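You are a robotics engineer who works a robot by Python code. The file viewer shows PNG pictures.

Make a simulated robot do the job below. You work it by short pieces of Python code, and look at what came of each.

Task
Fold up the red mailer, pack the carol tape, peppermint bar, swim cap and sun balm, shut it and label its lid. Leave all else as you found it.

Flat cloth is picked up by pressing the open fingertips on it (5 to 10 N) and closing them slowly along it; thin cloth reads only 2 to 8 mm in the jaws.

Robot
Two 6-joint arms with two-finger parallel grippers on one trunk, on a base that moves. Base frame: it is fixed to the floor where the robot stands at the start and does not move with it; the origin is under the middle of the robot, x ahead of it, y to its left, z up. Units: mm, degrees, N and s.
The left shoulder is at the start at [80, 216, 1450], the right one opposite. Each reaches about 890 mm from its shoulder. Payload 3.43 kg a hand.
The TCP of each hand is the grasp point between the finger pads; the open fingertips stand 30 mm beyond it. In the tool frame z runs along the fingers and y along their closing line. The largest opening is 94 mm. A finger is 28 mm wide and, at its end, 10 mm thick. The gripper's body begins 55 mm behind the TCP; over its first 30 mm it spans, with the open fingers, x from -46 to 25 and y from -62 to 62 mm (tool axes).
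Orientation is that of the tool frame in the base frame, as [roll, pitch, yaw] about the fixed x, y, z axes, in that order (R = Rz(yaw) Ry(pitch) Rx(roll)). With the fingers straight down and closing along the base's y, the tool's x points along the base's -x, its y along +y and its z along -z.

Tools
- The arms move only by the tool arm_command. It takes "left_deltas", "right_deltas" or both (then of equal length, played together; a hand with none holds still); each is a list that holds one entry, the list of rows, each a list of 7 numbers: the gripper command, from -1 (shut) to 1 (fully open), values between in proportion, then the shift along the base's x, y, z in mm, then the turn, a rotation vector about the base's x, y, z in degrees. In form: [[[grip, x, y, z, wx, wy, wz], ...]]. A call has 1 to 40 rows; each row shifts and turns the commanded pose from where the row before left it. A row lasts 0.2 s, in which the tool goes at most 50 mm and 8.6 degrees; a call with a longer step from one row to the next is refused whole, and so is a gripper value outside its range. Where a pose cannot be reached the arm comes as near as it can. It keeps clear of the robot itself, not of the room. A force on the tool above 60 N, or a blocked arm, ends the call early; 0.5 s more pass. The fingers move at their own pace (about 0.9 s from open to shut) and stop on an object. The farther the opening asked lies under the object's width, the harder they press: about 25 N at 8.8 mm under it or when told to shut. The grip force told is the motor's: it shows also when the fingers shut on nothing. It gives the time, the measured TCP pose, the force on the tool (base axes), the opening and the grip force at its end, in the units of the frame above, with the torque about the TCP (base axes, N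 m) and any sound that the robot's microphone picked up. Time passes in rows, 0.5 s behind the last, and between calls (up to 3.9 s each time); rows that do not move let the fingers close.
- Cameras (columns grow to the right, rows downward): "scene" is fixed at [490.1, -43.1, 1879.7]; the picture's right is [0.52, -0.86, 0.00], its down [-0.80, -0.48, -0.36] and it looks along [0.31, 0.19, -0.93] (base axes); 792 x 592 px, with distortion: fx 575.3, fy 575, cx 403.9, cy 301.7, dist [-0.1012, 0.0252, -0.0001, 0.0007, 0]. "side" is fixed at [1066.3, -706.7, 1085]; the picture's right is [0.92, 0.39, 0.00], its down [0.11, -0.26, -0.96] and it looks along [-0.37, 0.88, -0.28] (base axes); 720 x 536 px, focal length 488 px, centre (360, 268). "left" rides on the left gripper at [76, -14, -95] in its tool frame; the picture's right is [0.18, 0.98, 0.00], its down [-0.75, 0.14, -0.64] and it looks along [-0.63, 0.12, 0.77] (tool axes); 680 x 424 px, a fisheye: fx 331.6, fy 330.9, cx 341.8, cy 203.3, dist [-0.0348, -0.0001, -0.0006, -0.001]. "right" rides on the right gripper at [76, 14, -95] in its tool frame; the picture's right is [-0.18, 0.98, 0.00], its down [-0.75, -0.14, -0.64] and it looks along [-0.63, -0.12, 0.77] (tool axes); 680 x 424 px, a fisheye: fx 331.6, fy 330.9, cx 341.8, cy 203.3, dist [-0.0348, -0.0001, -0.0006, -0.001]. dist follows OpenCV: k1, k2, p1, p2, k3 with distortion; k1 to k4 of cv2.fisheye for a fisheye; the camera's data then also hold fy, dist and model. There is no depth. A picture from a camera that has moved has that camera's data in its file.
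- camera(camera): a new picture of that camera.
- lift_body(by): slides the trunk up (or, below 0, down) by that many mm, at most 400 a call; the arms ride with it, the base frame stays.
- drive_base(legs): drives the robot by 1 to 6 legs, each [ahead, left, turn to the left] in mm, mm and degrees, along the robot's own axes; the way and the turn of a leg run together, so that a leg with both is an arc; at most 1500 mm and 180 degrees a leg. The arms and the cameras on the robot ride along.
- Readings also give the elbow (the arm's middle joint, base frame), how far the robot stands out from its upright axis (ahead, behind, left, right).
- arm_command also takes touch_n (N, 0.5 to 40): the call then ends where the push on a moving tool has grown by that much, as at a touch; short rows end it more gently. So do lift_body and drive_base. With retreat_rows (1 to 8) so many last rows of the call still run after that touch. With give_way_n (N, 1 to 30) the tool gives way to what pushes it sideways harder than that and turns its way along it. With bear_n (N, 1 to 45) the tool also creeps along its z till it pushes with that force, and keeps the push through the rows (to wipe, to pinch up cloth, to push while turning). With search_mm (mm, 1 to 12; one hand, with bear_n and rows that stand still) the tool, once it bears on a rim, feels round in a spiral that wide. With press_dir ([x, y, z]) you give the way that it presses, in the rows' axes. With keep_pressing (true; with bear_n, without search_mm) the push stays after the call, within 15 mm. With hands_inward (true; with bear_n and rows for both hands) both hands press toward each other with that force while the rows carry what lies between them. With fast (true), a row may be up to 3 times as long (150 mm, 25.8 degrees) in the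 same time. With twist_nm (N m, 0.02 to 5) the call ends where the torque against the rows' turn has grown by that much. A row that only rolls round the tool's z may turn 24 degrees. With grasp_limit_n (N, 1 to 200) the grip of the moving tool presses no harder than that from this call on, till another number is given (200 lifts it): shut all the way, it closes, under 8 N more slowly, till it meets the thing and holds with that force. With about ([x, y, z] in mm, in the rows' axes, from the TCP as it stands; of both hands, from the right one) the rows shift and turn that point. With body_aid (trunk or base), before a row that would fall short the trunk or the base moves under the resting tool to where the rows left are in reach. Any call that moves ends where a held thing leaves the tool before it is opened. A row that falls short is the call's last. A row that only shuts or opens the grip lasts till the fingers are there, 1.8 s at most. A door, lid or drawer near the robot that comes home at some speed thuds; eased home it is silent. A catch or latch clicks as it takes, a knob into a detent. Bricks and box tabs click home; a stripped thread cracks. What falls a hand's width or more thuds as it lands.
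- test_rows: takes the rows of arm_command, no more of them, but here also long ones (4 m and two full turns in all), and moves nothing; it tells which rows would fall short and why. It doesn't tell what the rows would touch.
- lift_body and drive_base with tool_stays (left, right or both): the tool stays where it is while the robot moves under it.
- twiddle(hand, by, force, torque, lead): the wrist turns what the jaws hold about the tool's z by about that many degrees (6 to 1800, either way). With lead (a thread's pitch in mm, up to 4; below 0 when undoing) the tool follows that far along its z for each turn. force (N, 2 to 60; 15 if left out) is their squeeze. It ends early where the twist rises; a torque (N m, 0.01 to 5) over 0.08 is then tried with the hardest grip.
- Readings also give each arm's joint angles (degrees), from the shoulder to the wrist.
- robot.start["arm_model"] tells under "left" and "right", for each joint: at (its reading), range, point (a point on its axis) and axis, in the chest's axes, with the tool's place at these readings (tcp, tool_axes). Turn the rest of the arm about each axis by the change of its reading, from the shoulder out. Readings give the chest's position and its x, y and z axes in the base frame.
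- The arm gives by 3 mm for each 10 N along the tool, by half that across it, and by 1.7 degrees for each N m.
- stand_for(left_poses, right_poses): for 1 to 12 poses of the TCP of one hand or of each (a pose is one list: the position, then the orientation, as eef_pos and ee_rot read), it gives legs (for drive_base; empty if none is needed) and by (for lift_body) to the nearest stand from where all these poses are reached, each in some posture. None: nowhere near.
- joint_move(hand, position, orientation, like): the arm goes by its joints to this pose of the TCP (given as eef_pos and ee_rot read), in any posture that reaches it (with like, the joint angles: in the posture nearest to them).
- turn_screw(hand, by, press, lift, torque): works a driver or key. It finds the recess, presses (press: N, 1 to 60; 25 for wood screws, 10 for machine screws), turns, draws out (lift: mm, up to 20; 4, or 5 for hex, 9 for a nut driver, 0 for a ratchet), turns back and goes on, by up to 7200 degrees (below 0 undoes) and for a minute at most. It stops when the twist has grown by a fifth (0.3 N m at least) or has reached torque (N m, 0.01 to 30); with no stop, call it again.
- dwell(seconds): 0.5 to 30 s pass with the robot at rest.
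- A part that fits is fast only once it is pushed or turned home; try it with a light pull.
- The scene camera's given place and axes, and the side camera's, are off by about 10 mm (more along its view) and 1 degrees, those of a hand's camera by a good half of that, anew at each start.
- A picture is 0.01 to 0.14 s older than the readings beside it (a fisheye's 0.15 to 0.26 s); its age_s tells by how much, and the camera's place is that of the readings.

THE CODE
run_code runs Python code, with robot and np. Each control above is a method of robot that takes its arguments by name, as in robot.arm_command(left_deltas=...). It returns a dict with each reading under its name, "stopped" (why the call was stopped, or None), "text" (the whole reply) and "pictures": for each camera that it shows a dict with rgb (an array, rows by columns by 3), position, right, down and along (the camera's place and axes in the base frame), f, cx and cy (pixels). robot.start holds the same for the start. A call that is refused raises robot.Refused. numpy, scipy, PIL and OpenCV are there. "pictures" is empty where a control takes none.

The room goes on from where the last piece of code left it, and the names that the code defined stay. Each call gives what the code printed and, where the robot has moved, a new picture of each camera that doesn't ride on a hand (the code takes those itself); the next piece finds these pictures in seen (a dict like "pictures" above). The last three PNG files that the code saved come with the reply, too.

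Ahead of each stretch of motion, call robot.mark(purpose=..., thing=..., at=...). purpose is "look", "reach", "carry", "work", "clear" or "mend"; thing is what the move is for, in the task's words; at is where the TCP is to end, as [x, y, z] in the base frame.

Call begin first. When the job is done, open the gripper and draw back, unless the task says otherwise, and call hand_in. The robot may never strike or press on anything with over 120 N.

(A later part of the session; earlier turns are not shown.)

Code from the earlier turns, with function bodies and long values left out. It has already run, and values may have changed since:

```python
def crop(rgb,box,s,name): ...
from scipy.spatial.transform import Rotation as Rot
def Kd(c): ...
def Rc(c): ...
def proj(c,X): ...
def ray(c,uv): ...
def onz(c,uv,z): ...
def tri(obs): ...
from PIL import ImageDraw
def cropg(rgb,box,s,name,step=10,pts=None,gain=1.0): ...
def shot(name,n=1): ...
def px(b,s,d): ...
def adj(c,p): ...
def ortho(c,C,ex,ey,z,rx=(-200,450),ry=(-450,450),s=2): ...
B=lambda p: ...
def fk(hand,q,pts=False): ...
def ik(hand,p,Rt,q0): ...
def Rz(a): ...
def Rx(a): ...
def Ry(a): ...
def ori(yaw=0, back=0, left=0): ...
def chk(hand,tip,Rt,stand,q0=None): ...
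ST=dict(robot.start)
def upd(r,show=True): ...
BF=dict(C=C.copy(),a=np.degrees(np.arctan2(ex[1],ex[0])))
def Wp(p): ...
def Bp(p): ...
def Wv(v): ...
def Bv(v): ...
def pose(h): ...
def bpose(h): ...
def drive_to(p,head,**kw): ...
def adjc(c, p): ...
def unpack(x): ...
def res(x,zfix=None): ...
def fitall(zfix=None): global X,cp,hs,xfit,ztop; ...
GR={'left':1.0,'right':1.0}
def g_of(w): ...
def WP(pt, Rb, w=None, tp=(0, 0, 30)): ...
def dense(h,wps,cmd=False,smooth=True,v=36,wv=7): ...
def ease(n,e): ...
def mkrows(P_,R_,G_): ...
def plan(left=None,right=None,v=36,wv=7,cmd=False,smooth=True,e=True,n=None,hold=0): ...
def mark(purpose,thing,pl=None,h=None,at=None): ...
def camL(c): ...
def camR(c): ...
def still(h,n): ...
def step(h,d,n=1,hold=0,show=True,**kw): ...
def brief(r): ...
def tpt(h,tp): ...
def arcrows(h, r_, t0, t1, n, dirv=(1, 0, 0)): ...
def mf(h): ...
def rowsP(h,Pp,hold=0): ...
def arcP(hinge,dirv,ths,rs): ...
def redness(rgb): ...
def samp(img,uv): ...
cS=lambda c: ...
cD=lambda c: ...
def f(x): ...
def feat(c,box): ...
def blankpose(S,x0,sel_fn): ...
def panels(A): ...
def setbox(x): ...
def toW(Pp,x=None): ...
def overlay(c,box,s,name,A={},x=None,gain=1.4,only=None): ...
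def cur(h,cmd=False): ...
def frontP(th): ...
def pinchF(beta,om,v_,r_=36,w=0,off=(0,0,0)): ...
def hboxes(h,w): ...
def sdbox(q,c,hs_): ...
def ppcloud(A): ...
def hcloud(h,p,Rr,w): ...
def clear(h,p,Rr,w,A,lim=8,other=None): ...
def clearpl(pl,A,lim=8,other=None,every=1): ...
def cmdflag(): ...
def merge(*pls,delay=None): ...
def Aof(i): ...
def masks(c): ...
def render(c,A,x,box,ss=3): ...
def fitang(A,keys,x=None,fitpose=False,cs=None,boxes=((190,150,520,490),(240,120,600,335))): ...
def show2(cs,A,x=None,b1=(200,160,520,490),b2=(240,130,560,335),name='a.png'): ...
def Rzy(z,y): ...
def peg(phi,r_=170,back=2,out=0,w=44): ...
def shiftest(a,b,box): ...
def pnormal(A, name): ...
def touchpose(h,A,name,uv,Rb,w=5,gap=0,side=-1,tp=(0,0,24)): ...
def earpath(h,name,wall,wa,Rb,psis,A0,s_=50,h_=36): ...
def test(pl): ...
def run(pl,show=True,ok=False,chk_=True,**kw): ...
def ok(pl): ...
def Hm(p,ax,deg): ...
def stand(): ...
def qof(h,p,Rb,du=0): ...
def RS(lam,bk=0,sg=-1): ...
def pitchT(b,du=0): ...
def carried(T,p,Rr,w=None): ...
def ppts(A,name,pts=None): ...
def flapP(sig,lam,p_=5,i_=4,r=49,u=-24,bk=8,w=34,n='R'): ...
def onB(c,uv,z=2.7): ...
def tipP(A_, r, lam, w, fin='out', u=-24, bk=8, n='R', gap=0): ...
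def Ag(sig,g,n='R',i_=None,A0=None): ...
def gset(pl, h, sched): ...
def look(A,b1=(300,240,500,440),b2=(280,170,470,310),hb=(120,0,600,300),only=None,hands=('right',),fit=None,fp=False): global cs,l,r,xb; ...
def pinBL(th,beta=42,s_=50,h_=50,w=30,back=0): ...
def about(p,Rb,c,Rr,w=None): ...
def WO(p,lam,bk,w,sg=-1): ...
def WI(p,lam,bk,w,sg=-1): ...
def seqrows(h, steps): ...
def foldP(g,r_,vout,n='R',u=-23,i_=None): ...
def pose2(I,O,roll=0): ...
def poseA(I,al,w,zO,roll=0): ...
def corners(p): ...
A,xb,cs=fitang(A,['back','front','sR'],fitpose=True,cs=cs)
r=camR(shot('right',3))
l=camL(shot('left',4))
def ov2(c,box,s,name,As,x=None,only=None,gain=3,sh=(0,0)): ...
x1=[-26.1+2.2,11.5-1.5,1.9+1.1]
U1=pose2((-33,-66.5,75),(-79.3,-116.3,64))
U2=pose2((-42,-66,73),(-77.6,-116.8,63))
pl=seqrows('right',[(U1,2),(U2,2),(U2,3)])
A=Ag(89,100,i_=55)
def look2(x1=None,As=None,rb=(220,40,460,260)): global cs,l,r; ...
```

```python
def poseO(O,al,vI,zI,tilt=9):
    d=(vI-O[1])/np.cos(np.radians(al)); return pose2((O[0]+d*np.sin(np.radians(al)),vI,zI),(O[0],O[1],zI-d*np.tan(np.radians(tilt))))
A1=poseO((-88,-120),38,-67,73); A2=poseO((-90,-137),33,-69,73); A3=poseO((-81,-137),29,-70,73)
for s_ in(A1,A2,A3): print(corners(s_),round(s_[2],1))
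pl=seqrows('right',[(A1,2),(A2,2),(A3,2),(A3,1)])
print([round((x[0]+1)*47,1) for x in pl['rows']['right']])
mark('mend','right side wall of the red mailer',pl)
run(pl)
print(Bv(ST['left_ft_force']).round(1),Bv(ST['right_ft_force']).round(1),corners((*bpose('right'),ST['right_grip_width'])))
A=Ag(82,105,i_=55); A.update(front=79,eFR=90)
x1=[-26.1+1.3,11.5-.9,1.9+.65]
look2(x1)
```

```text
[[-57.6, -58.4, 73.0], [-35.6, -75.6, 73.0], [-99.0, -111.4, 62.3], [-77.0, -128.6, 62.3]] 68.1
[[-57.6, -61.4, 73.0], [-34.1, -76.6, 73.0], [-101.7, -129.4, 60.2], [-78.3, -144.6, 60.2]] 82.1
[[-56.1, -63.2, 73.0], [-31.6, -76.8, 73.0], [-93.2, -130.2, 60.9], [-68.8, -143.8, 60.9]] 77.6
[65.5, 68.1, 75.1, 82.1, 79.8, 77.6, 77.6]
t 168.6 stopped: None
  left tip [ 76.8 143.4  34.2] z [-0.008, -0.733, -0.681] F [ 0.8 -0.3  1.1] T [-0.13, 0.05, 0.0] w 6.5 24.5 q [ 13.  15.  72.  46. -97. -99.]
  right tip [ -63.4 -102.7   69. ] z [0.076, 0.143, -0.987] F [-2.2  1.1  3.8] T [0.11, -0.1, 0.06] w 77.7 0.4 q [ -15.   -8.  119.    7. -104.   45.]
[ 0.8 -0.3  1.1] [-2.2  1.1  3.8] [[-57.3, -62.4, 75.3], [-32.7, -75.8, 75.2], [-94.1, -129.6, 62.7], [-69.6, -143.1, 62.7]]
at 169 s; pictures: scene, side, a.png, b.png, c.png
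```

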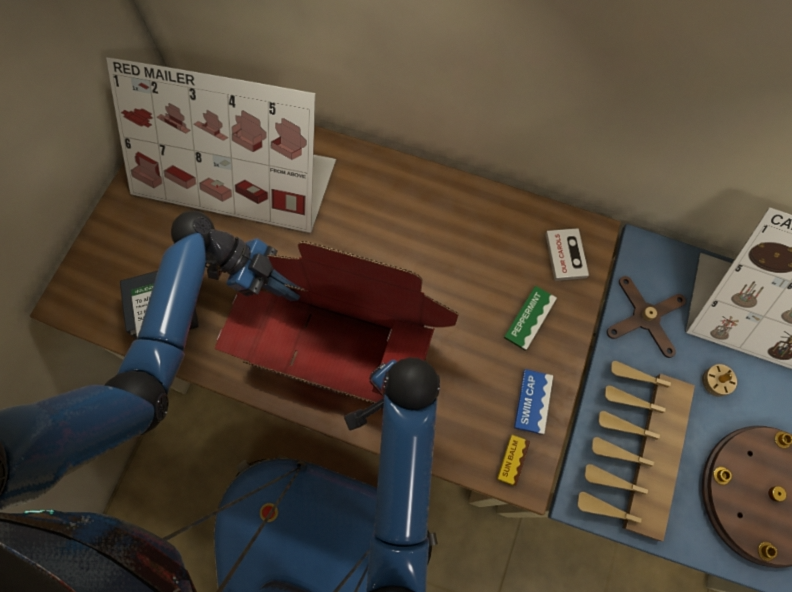

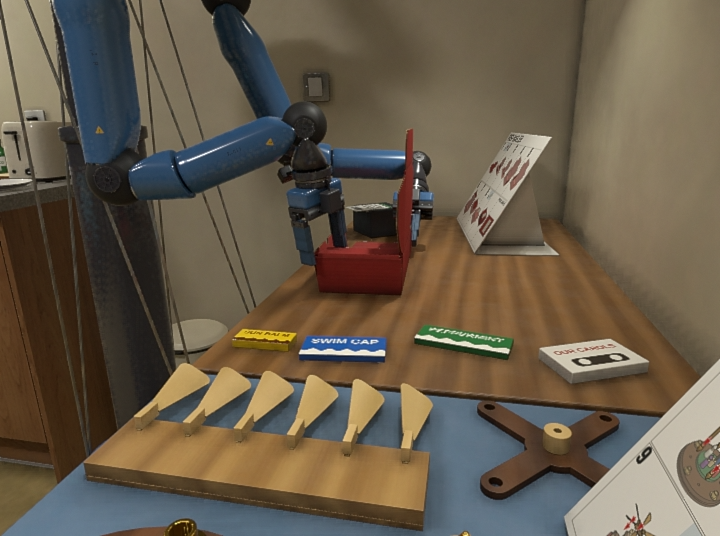

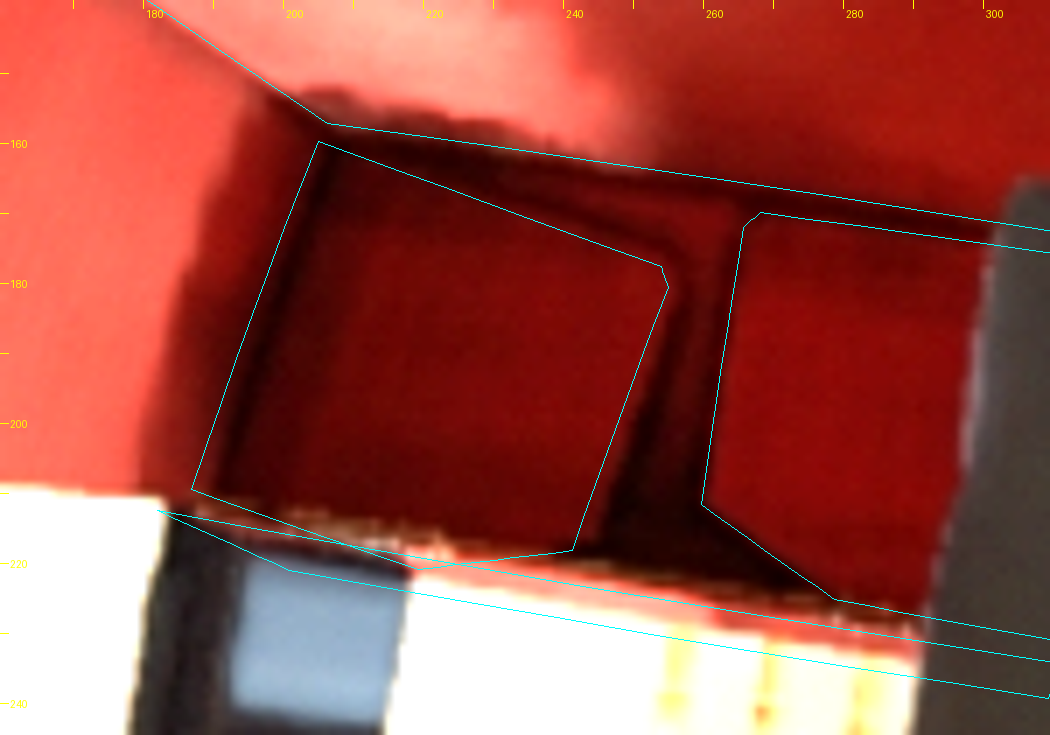

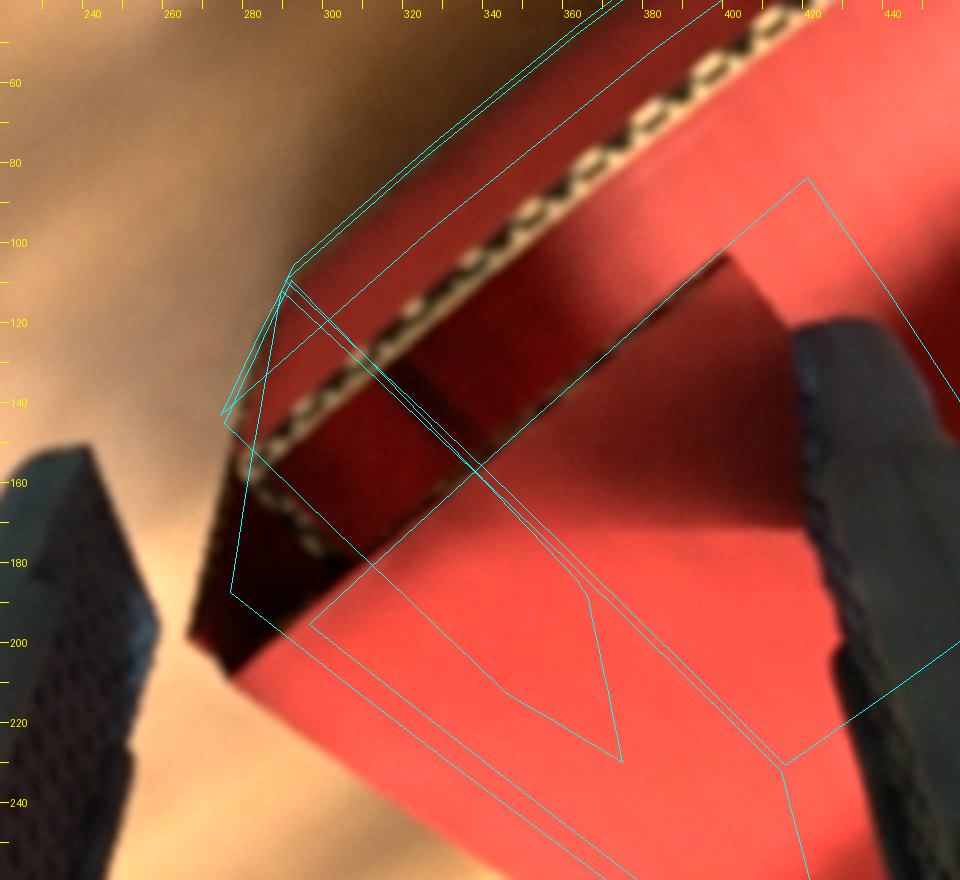

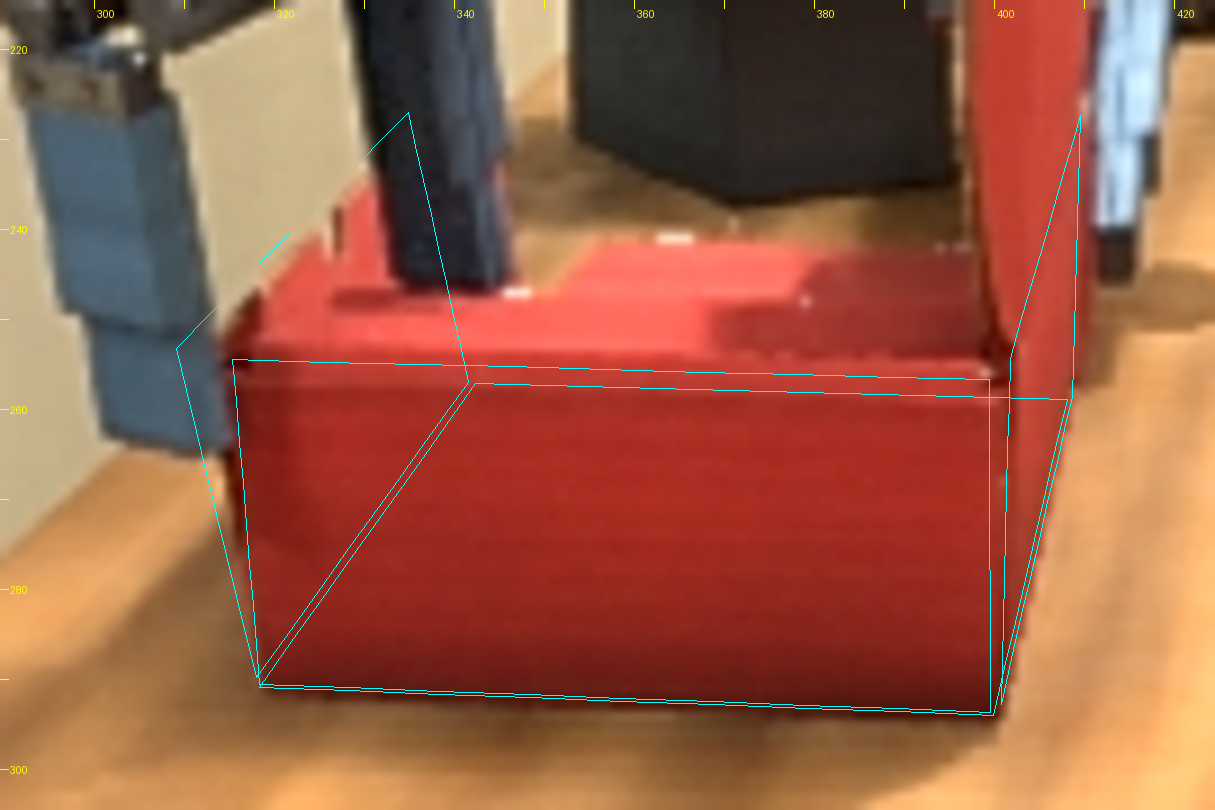

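```python
A3b=poseO((-77,-134),29,-70,73.5); A4=poseO((-77,-120.5),29,-70,74); A5=poseO((-72,-118.3),35,-69,73.5)
for s_ in(A3b,A4,A5): print(corners(s_),round(s_[2],1))
pl=seqrows('right',[(A3b,1),(A4,3),(A5,2),(A5,3)])
gset(pl,'right',[(4,A4[2]),(5,A4[2])]) if abs(A4[2]-A5[2])<3 else None
print([round((x[0]+1)*47,1) for x in pl['rows']['right']])
mark('mend','right side wall of the red mailer',pl)
run(pl)
print(mf('left').round(1),mf('right').round(1),corners((*bpose('right'),ST['right_grip_width'])))
A=Ag(89,100,i_=55); A.update(front=88,eFR=90)
look2(x1)
```

```text
[[-53.8, -63.2, 73.5], [-29.3, -76.8, 73.5], [-89.2, -127.2, 61.9], [-64.8, -140.8, 61.9]] 74.1
[[-61.3, -63.2, 74.0], [-36.8, -76.8, 74.0], [-89.2, -113.7, 64.9], [-64.8, -127.3, 64.9]] 58.5
[[-48.9, -61.0, 73.5], [-26.0, -77.0, 73.5], [-83.5, -110.3, 64.0], [-60.5, -126.3, 64.0]] 60.9
[74.1, 68.9, 63.7, 58.5, 58.5, 58.5, 58.5, 58.5, 58.5]
t 170.5 stopped: None
  left tip [ 79.6 145.1  33.7] z [0.004, -0.731, -0.682] F [ 3.5  4.6 -1.3] T [-0.06, -0.12, 0.18] w 6.6 24.7 q [  14.   15.   72.   46.  -97. -100.]
  right tip [-55.9 -95.9  67.3] z [0.073, 0.113, -0.991] F [-4.  -4.9  2. ] T [-0.15, 0.13, 0.1] w 59.5 3.5 q [ -18.   -7.  117.    5. -105.   52.]
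[ 3.9  4.7 -0.5] [-4.2 -5.1  2.4] [[-50.4, -63.7, 71.3], [-27.5, -79.8, 71.2], [-84.3, -112.0, 63.4], [-61.4, -128.1, 63.2]]
at 171 s; pictures: scene, side, a.png, b.png, c.png
```

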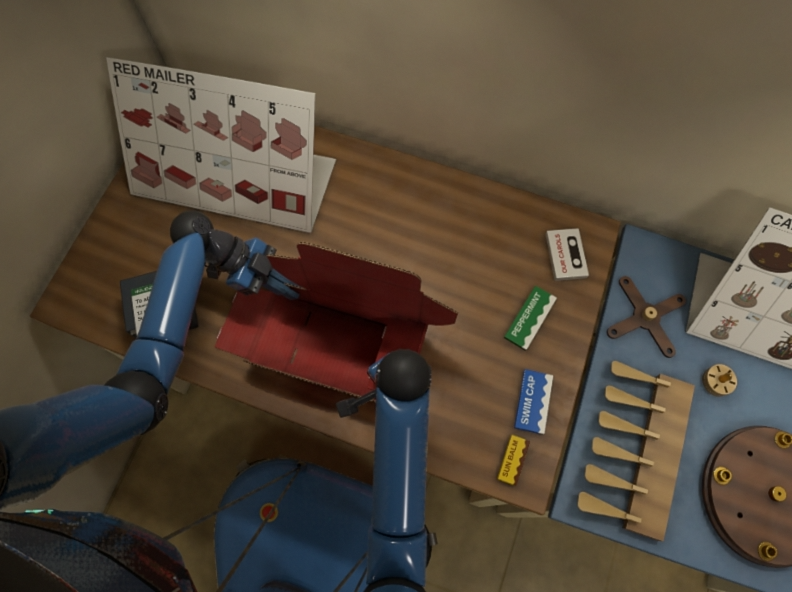

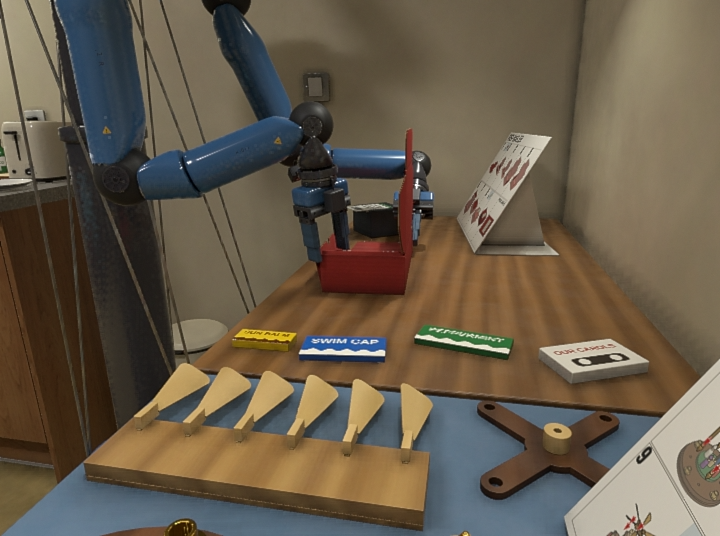

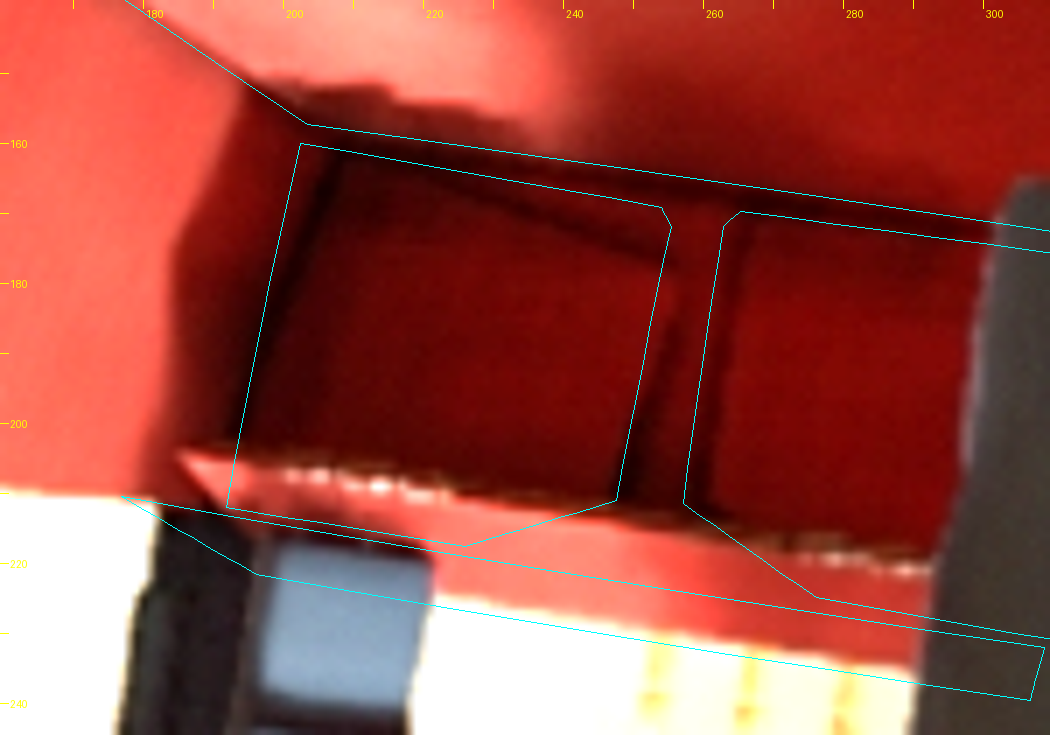

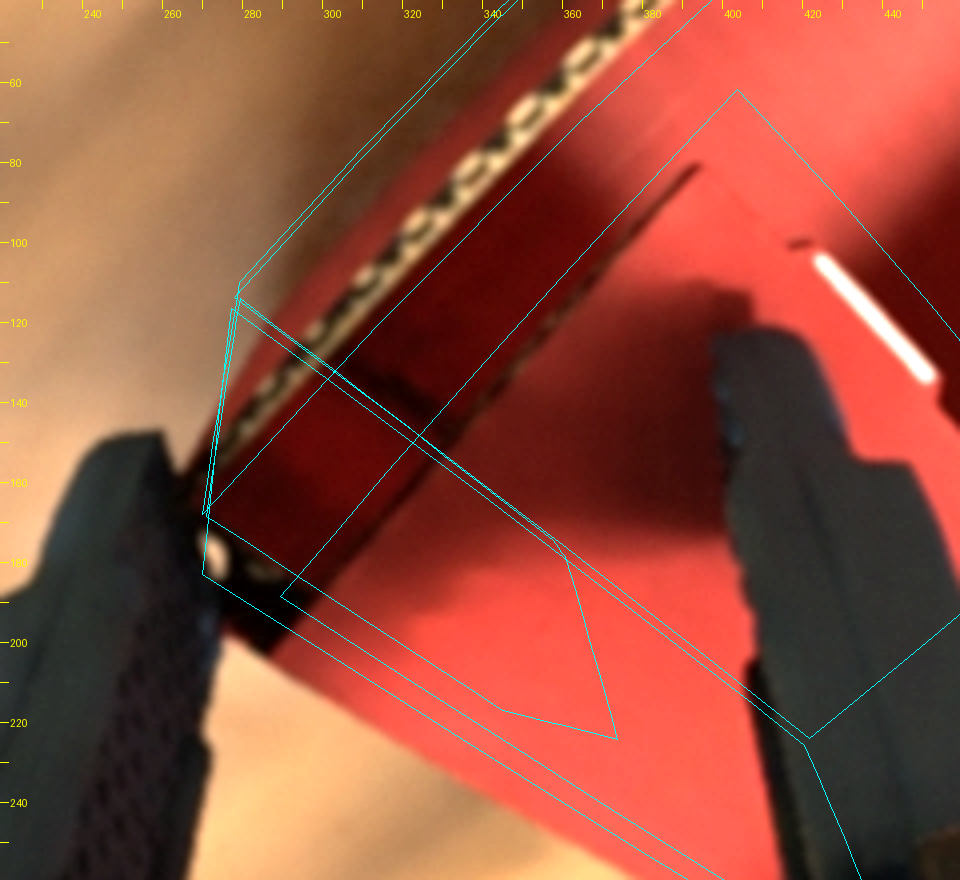

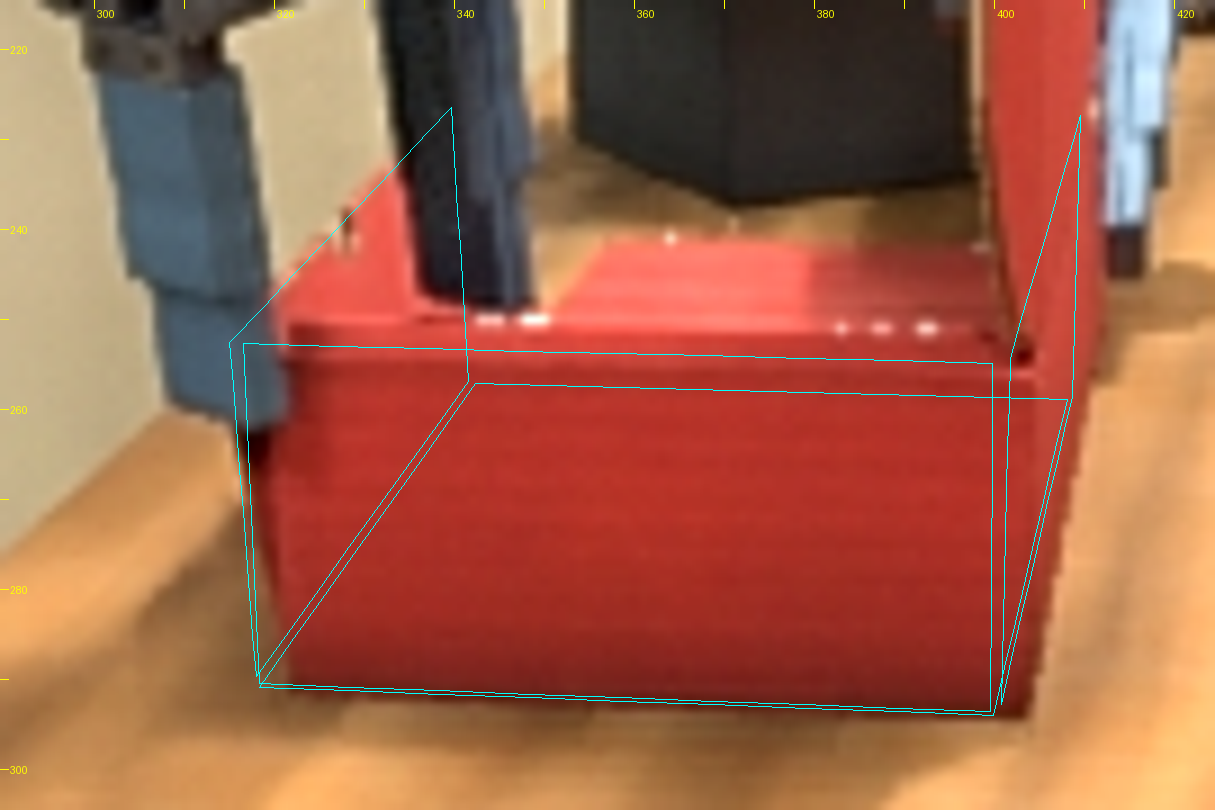

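```python
def seqrows(h,steps,cmd=True):
    p,Rb=cur(h,cmd); Ps=[p];Rs=[Rb];Gs=[GR[h]]
    for (p1,R1,w1),n in steps:
        p0,R0,g0=Ps[-1],Rs[-1],Gs[-1]; g1=g0 if w1 is None else (-1. if w1<=0 else g_of(w1)); rv=Rot.from_matrix(R1@R0.T).as_rotvec()
        for i in range(1,n+1):
            Ps.append(p0+(p1-p0)*i/n); Rs.append(Rot.from_rotvec(rv*i/n).as_matrix()@R0); Gs.append(g0+(g1-g0)*i/n)
    Ps,Rs,Gs=np.array(Ps),np.array(Rs),np.array(Gs)
    return dict(rows={h:mkrows(Ps,Rs,Gs)},sm={h:(Ps,Rs,Gs)})
print(corners((*cur('right',True),58.5)))
D1=poseO((-71,-111.5),35,-67,72,10); D2=poseO((-70.5,-110.5),35,-68,52,10)
for s_ in(D1,D2): print(corners(s_),round(s_[2],1))
pl=seqrows('right',[(D1,2),(D2,4),(D2,3)]); gset(pl,'right',[(0,54)])
mark('work','right inner wall of the red mailer',pl)
r_=run(pl,touch_n=14)
print(mf('left').round(1),mf('right').round(1),corners((*bpose('right'),ST['right_grip_width'])))
A=Ag(89,125,i_=60); A.update(front=88,eFR=90)
look2(x1)
```

```text
[[-49.6, -62.0, 73.3], [-26.7, -78.0, 73.3], [-82.8, -109.3, 64.2], [-59.8, -125.3, 64.2]]
[[-51.3, -59.0, 72.0], [-28.4, -75.0, 72.0], [-82.5, -103.5, 62.4], [-59.5, -119.5, 62.4]] 55.2
[[-52.2, -60.0, 52.0], [-29.3, -76.0, 52.0], [-82.0, -102.5, 42.9], [-59.0, -118.5, 42.9]] 52.7
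t 172.0 stopped: stopped in row 5 (right hand): the force on the tool changed by as much as was asked; the commanded pose now lies on the row's line, as far along as the tool got
  left tip [ 81.3 146.9  34.6] z [0.011, -0.73, -0.683] F [ 1.4  1.5 -0.6] T [0.02, -0.07, 0.07] w 6.6 25.4 q [ 14.  15.  73.  46. -96. -99.]
  right tip [-57.4 -93.9  62.4] z [0.092, 0.125, -0.988] F [-0.6 -2.1  0.9] T [0.03, -0.07, 0.03] w 55.1 2.9 q [ -18.   -8.  117.    6. -102.   53.]
[ 3.9  4.7 -0.5] [-4.2 -5.1  2.4] [[-52.9, -63.6, 66.6], [-30.2, -79.9, 66.6], [-84.6, -107.9, 58.1], [-61.9, -124.2, 58.1]]
at 172 s; pictures: scene, side, a.png, b.png, c.png
```

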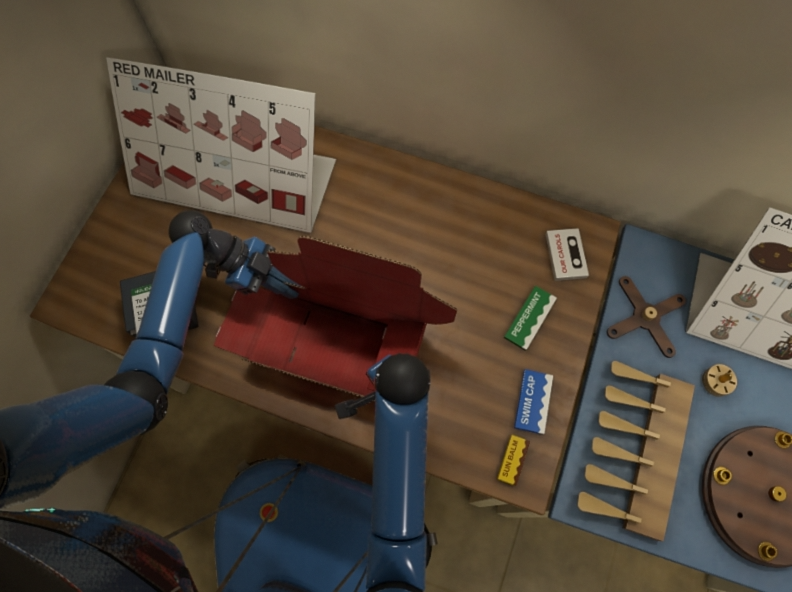

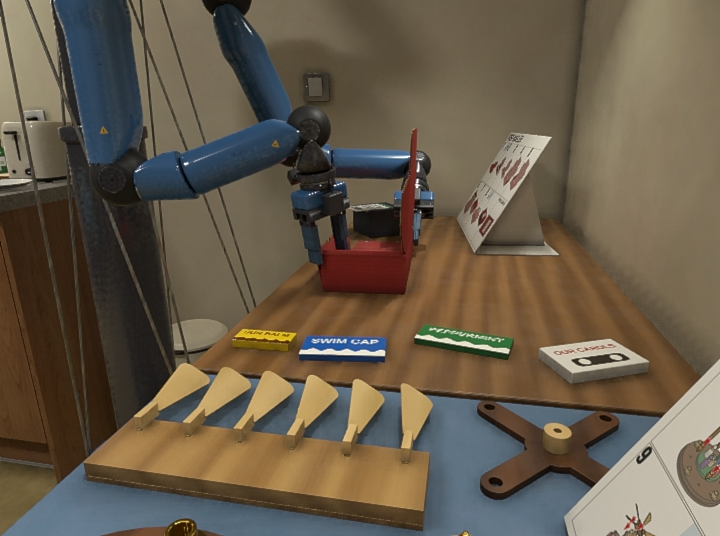

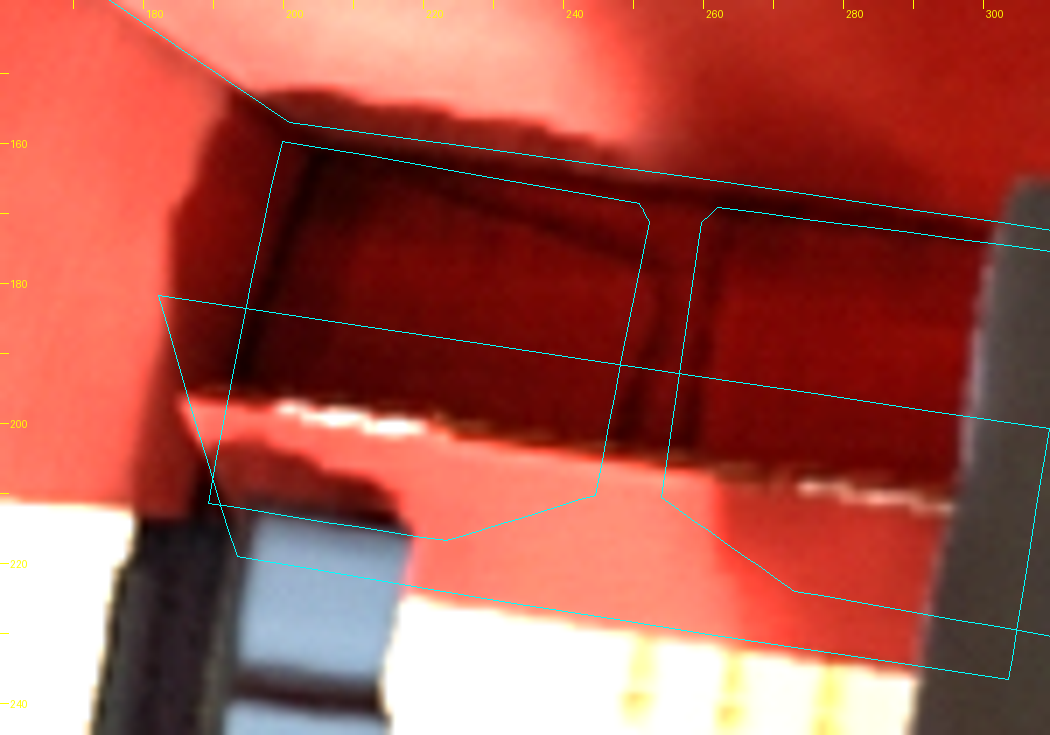

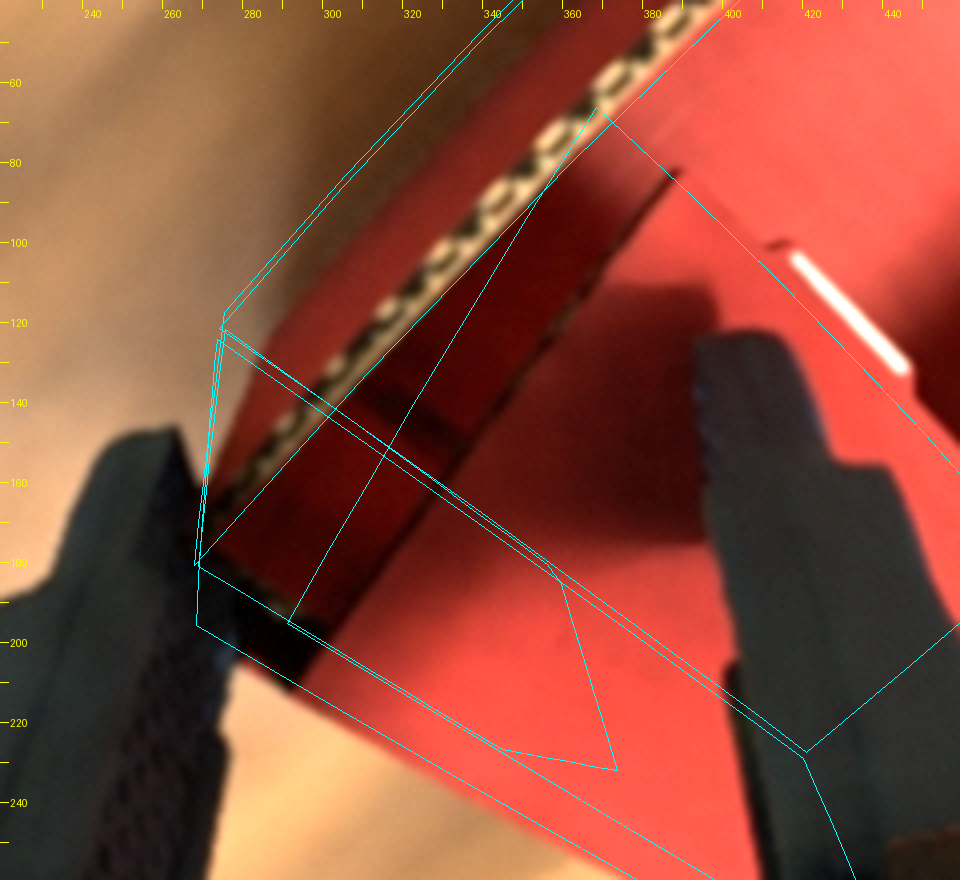

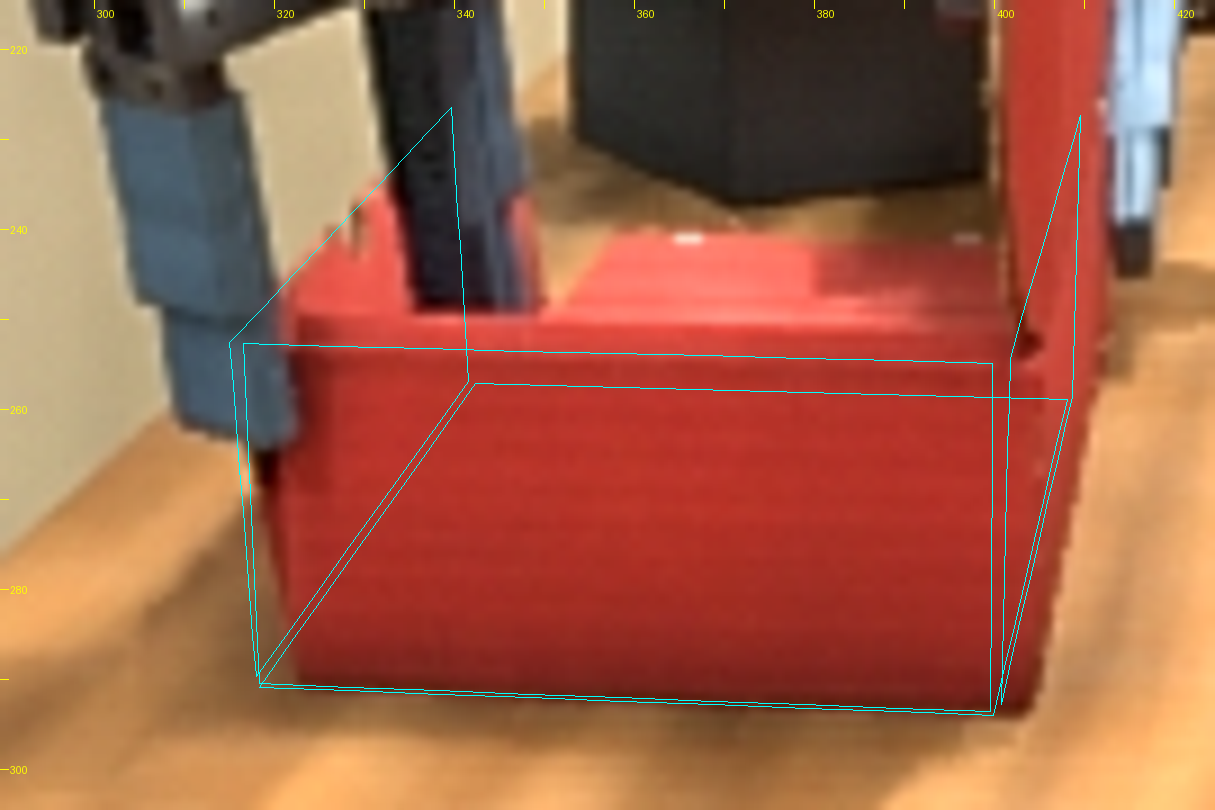

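```python
GR['right']=g_of(55.1)
E1=pose2((-41,-71,89),(-74,-117,65)); E2=pose2((-39.5,-68,88),(-68.3,-108.8,65))
for s_ in(E1,E2): print(corners(s_),round(s_[2],1))
pl=seqrows('right',[(E1,3),(E2,3),(E2,3)]); gset(pl,'right',[(0,61),(3,58),(4,55)])
mark('mend','front wall of the red mailer',pl)
r_=run(pl)
print(mf('left').round(1),mf('right').round(1),corners((*bpose('right'),ST['right_grip_width'])))
A=Ag(89,82,i_=45); A.update(front=88,eFR=90)
A,xb,cs=fitang(A,['back','front'],fitpose=True)
look2(xb)
```

```text
[[-52.4, -62.8, 89.0], [-29.6, -79.2, 89.0], [-85.4, -108.8, 65.0], [-62.6, -125.2, 65.0]] 61.5
[[-50.9, -59.9, 88.0], [-28.1, -76.1, 88.0], [-79.7, -100.7, 65.0], [-56.9, -116.9, 65.0]] 55.0
t 173.9 stopped: None
  left tip [ 82.6 149.6  35.7] z [0.021, -0.726, -0.687] F [ 5.6  8.7 -1.1] T [0.04, 0.01, 0.3] w 6.7 24.7 q [ 14.  15.  73.  46. -96. -99.]
  right tip [-55.1 -90.2  76.9] z [0.233, 0.329, -0.915] F [-5.1 -9.2  0. ] T [-0.33, 0.21, -0.03] w 57.2 5.1 q [-10. -14. 122.  17. -91.  47.]
[ 5.8  9.1 -1.2] [-5.8 -8.8  0.1] [[-51.2, -60.8, 88.4], [-28.5, -77.0, 88.4], [-81.7, -103.3, 65.3], [-58.9, -119.6, 65.3]]
{'back': 89.3, 'front': 86.4} [-16.4, 18.1, 2.8]
at 174 s; pictures: scene, side, a.png, b.png, c.png
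```

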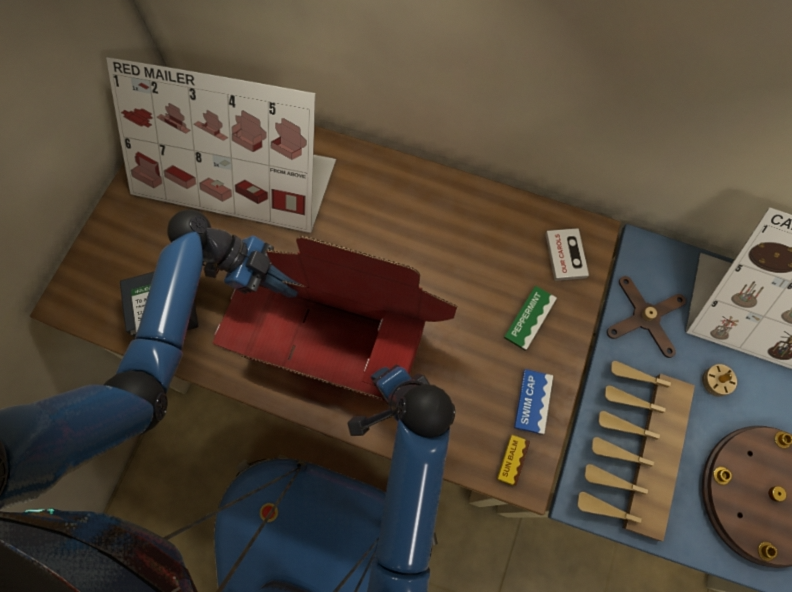

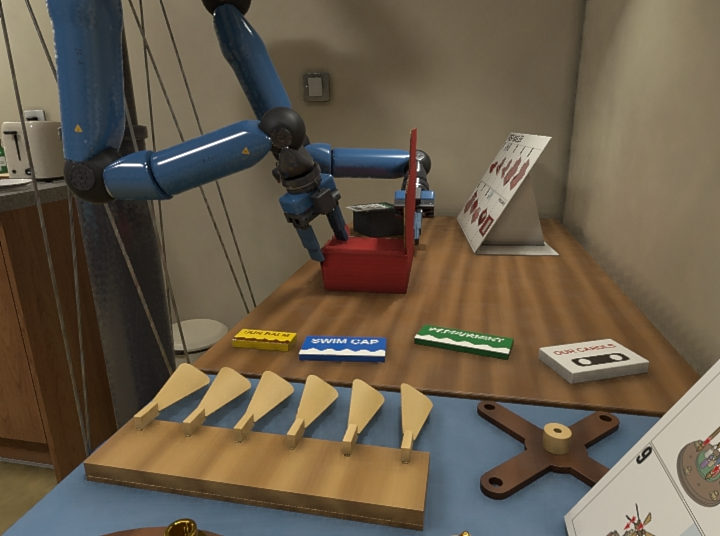

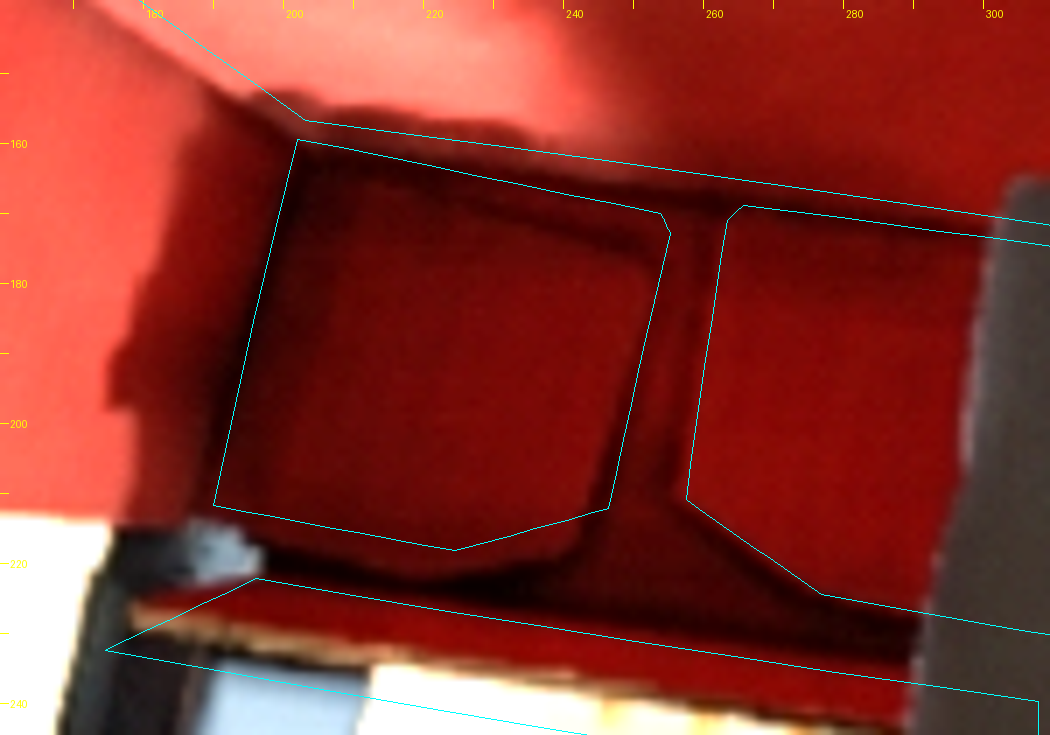

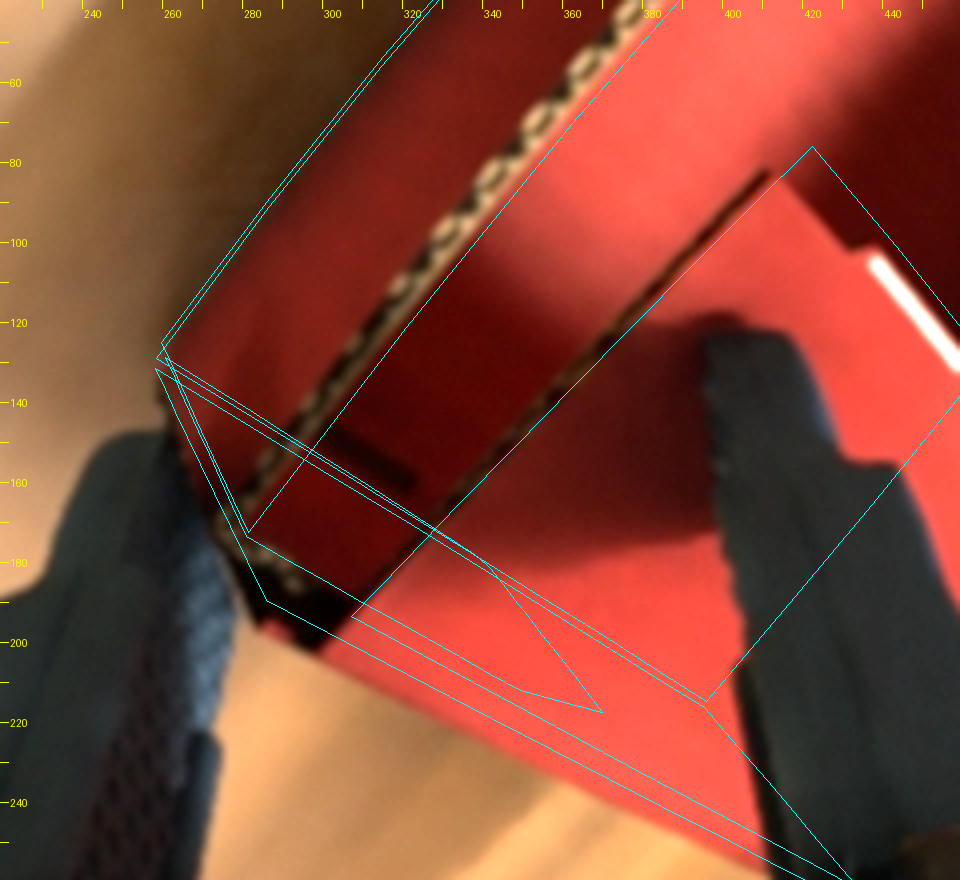

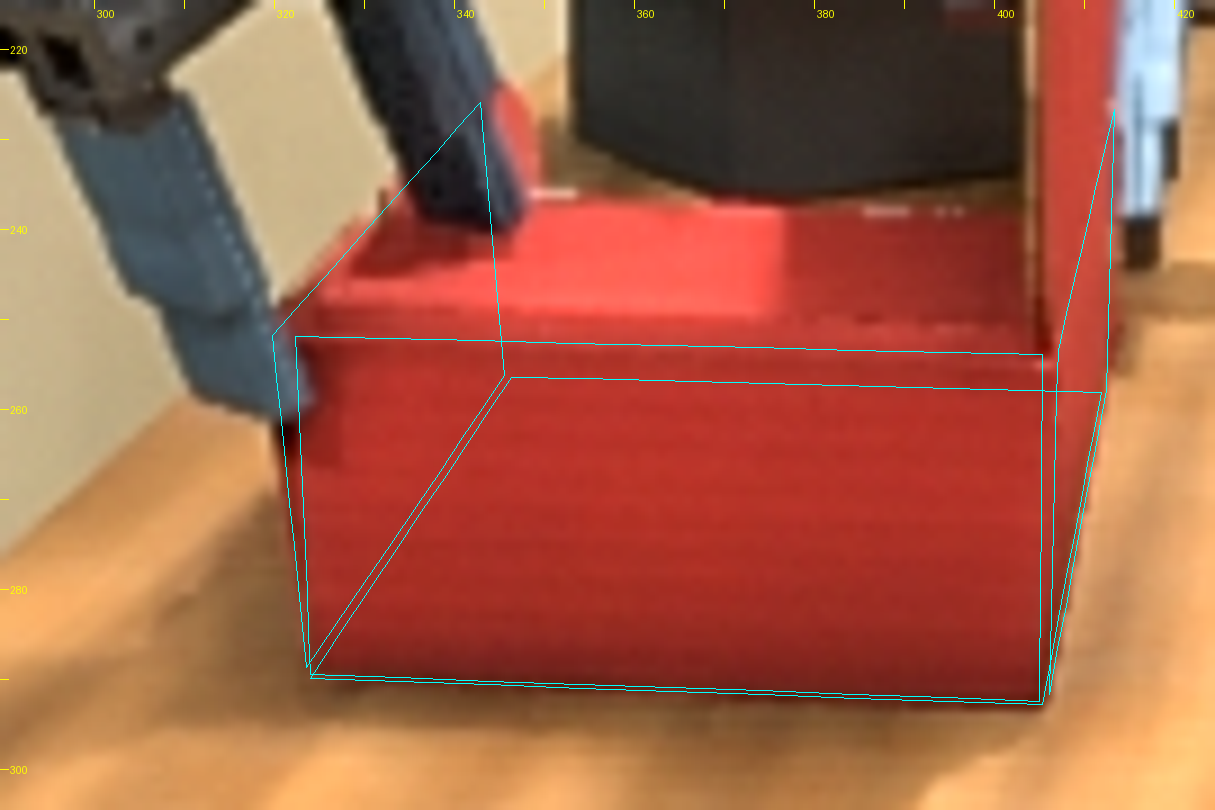

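```python
F1=pose2((-39.5,-68,86),(-67.6,-107.8,48))
print(corners(F1),round(F1[2],1))
pl=seqrows('right',[(F1,5),(F1,3)]); gset(pl,'right',[(1,58.5),(3,62)])
print(ok(pl)); clearpl(pl,A,10,every=4)
mark('mend','front wall of the red mailer',pl)
r_=run(pl)
print(mf('left').round(1),mf('right').round(1),corners((*bpose('right'),ST['right_grip_width'])))
A,xb,cs=fitang(A,['back','front'],fitpose=True)
look2(xb)
```

```text
[[-50.9, -59.9, 86.0], [-28.1, -76.1, 86.0], [-79.0, -99.7, 48.0], [-56.2, -115.9, 48.0]] 61.8
True
right 0 [-54. -88.  76.] [(-6, 'tip-', 'eFR'), (-6, 'tip-', 'pR'), (-6, 'tip-', 'sR'), (-5, 'tip-', 'front'), (-4, 'tip+', 'iR')]
right 4 [-54. -88.  69.] [(-6, 'tip-', 'eFR'), (-6, 'tip-', 'front'), (-6, 'tip-', 'sR'), (-5, 'tip+', 'iR'), (1, 'fing-', 'pR')]
right 8 [-54. -88.  67.] [(-6, 'tip-', 'eFR'), (-6, 'tip-', 'front'), (-6, 'tip-', 'sR'), (-5, 'tip+', 'iR'), (4, 'fing-', 'pR')]
t 176.2 stopped: None
  left tip [ 82.1 149.2  35.6] z [0.017, -0.729, -0.685] F [ 4.2  7.2 -0.5] T [-0.04, -0.05, 0.23] w 6.7 25.0 q [ 14.  15.  73.  46. -96. -99.]
  right tip [-53.7 -90.9  68.2] z [0.352, 0.493, -0.795] F [-4.4 -7.5  2.4] T [-0.31, 0.21, -0.07] w 63.3 2.9 q [ -2. -20. 120.  30. -78.  35.]
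[ 4.6  6.9 -0.4] [-5.  -7.1  3.7] [[-50.5, -62.3, 87.4], [-27.7, -78.5, 87.4], [-79.7, -103.3, 49.0], [-56.8, -119.6, 49.1]]
{'back': 89.7, 'front': 90.5} [-16.8, 17.4, 2.8]
at 176 s; pictures: scene, side, a.png, b.png, c.png
```

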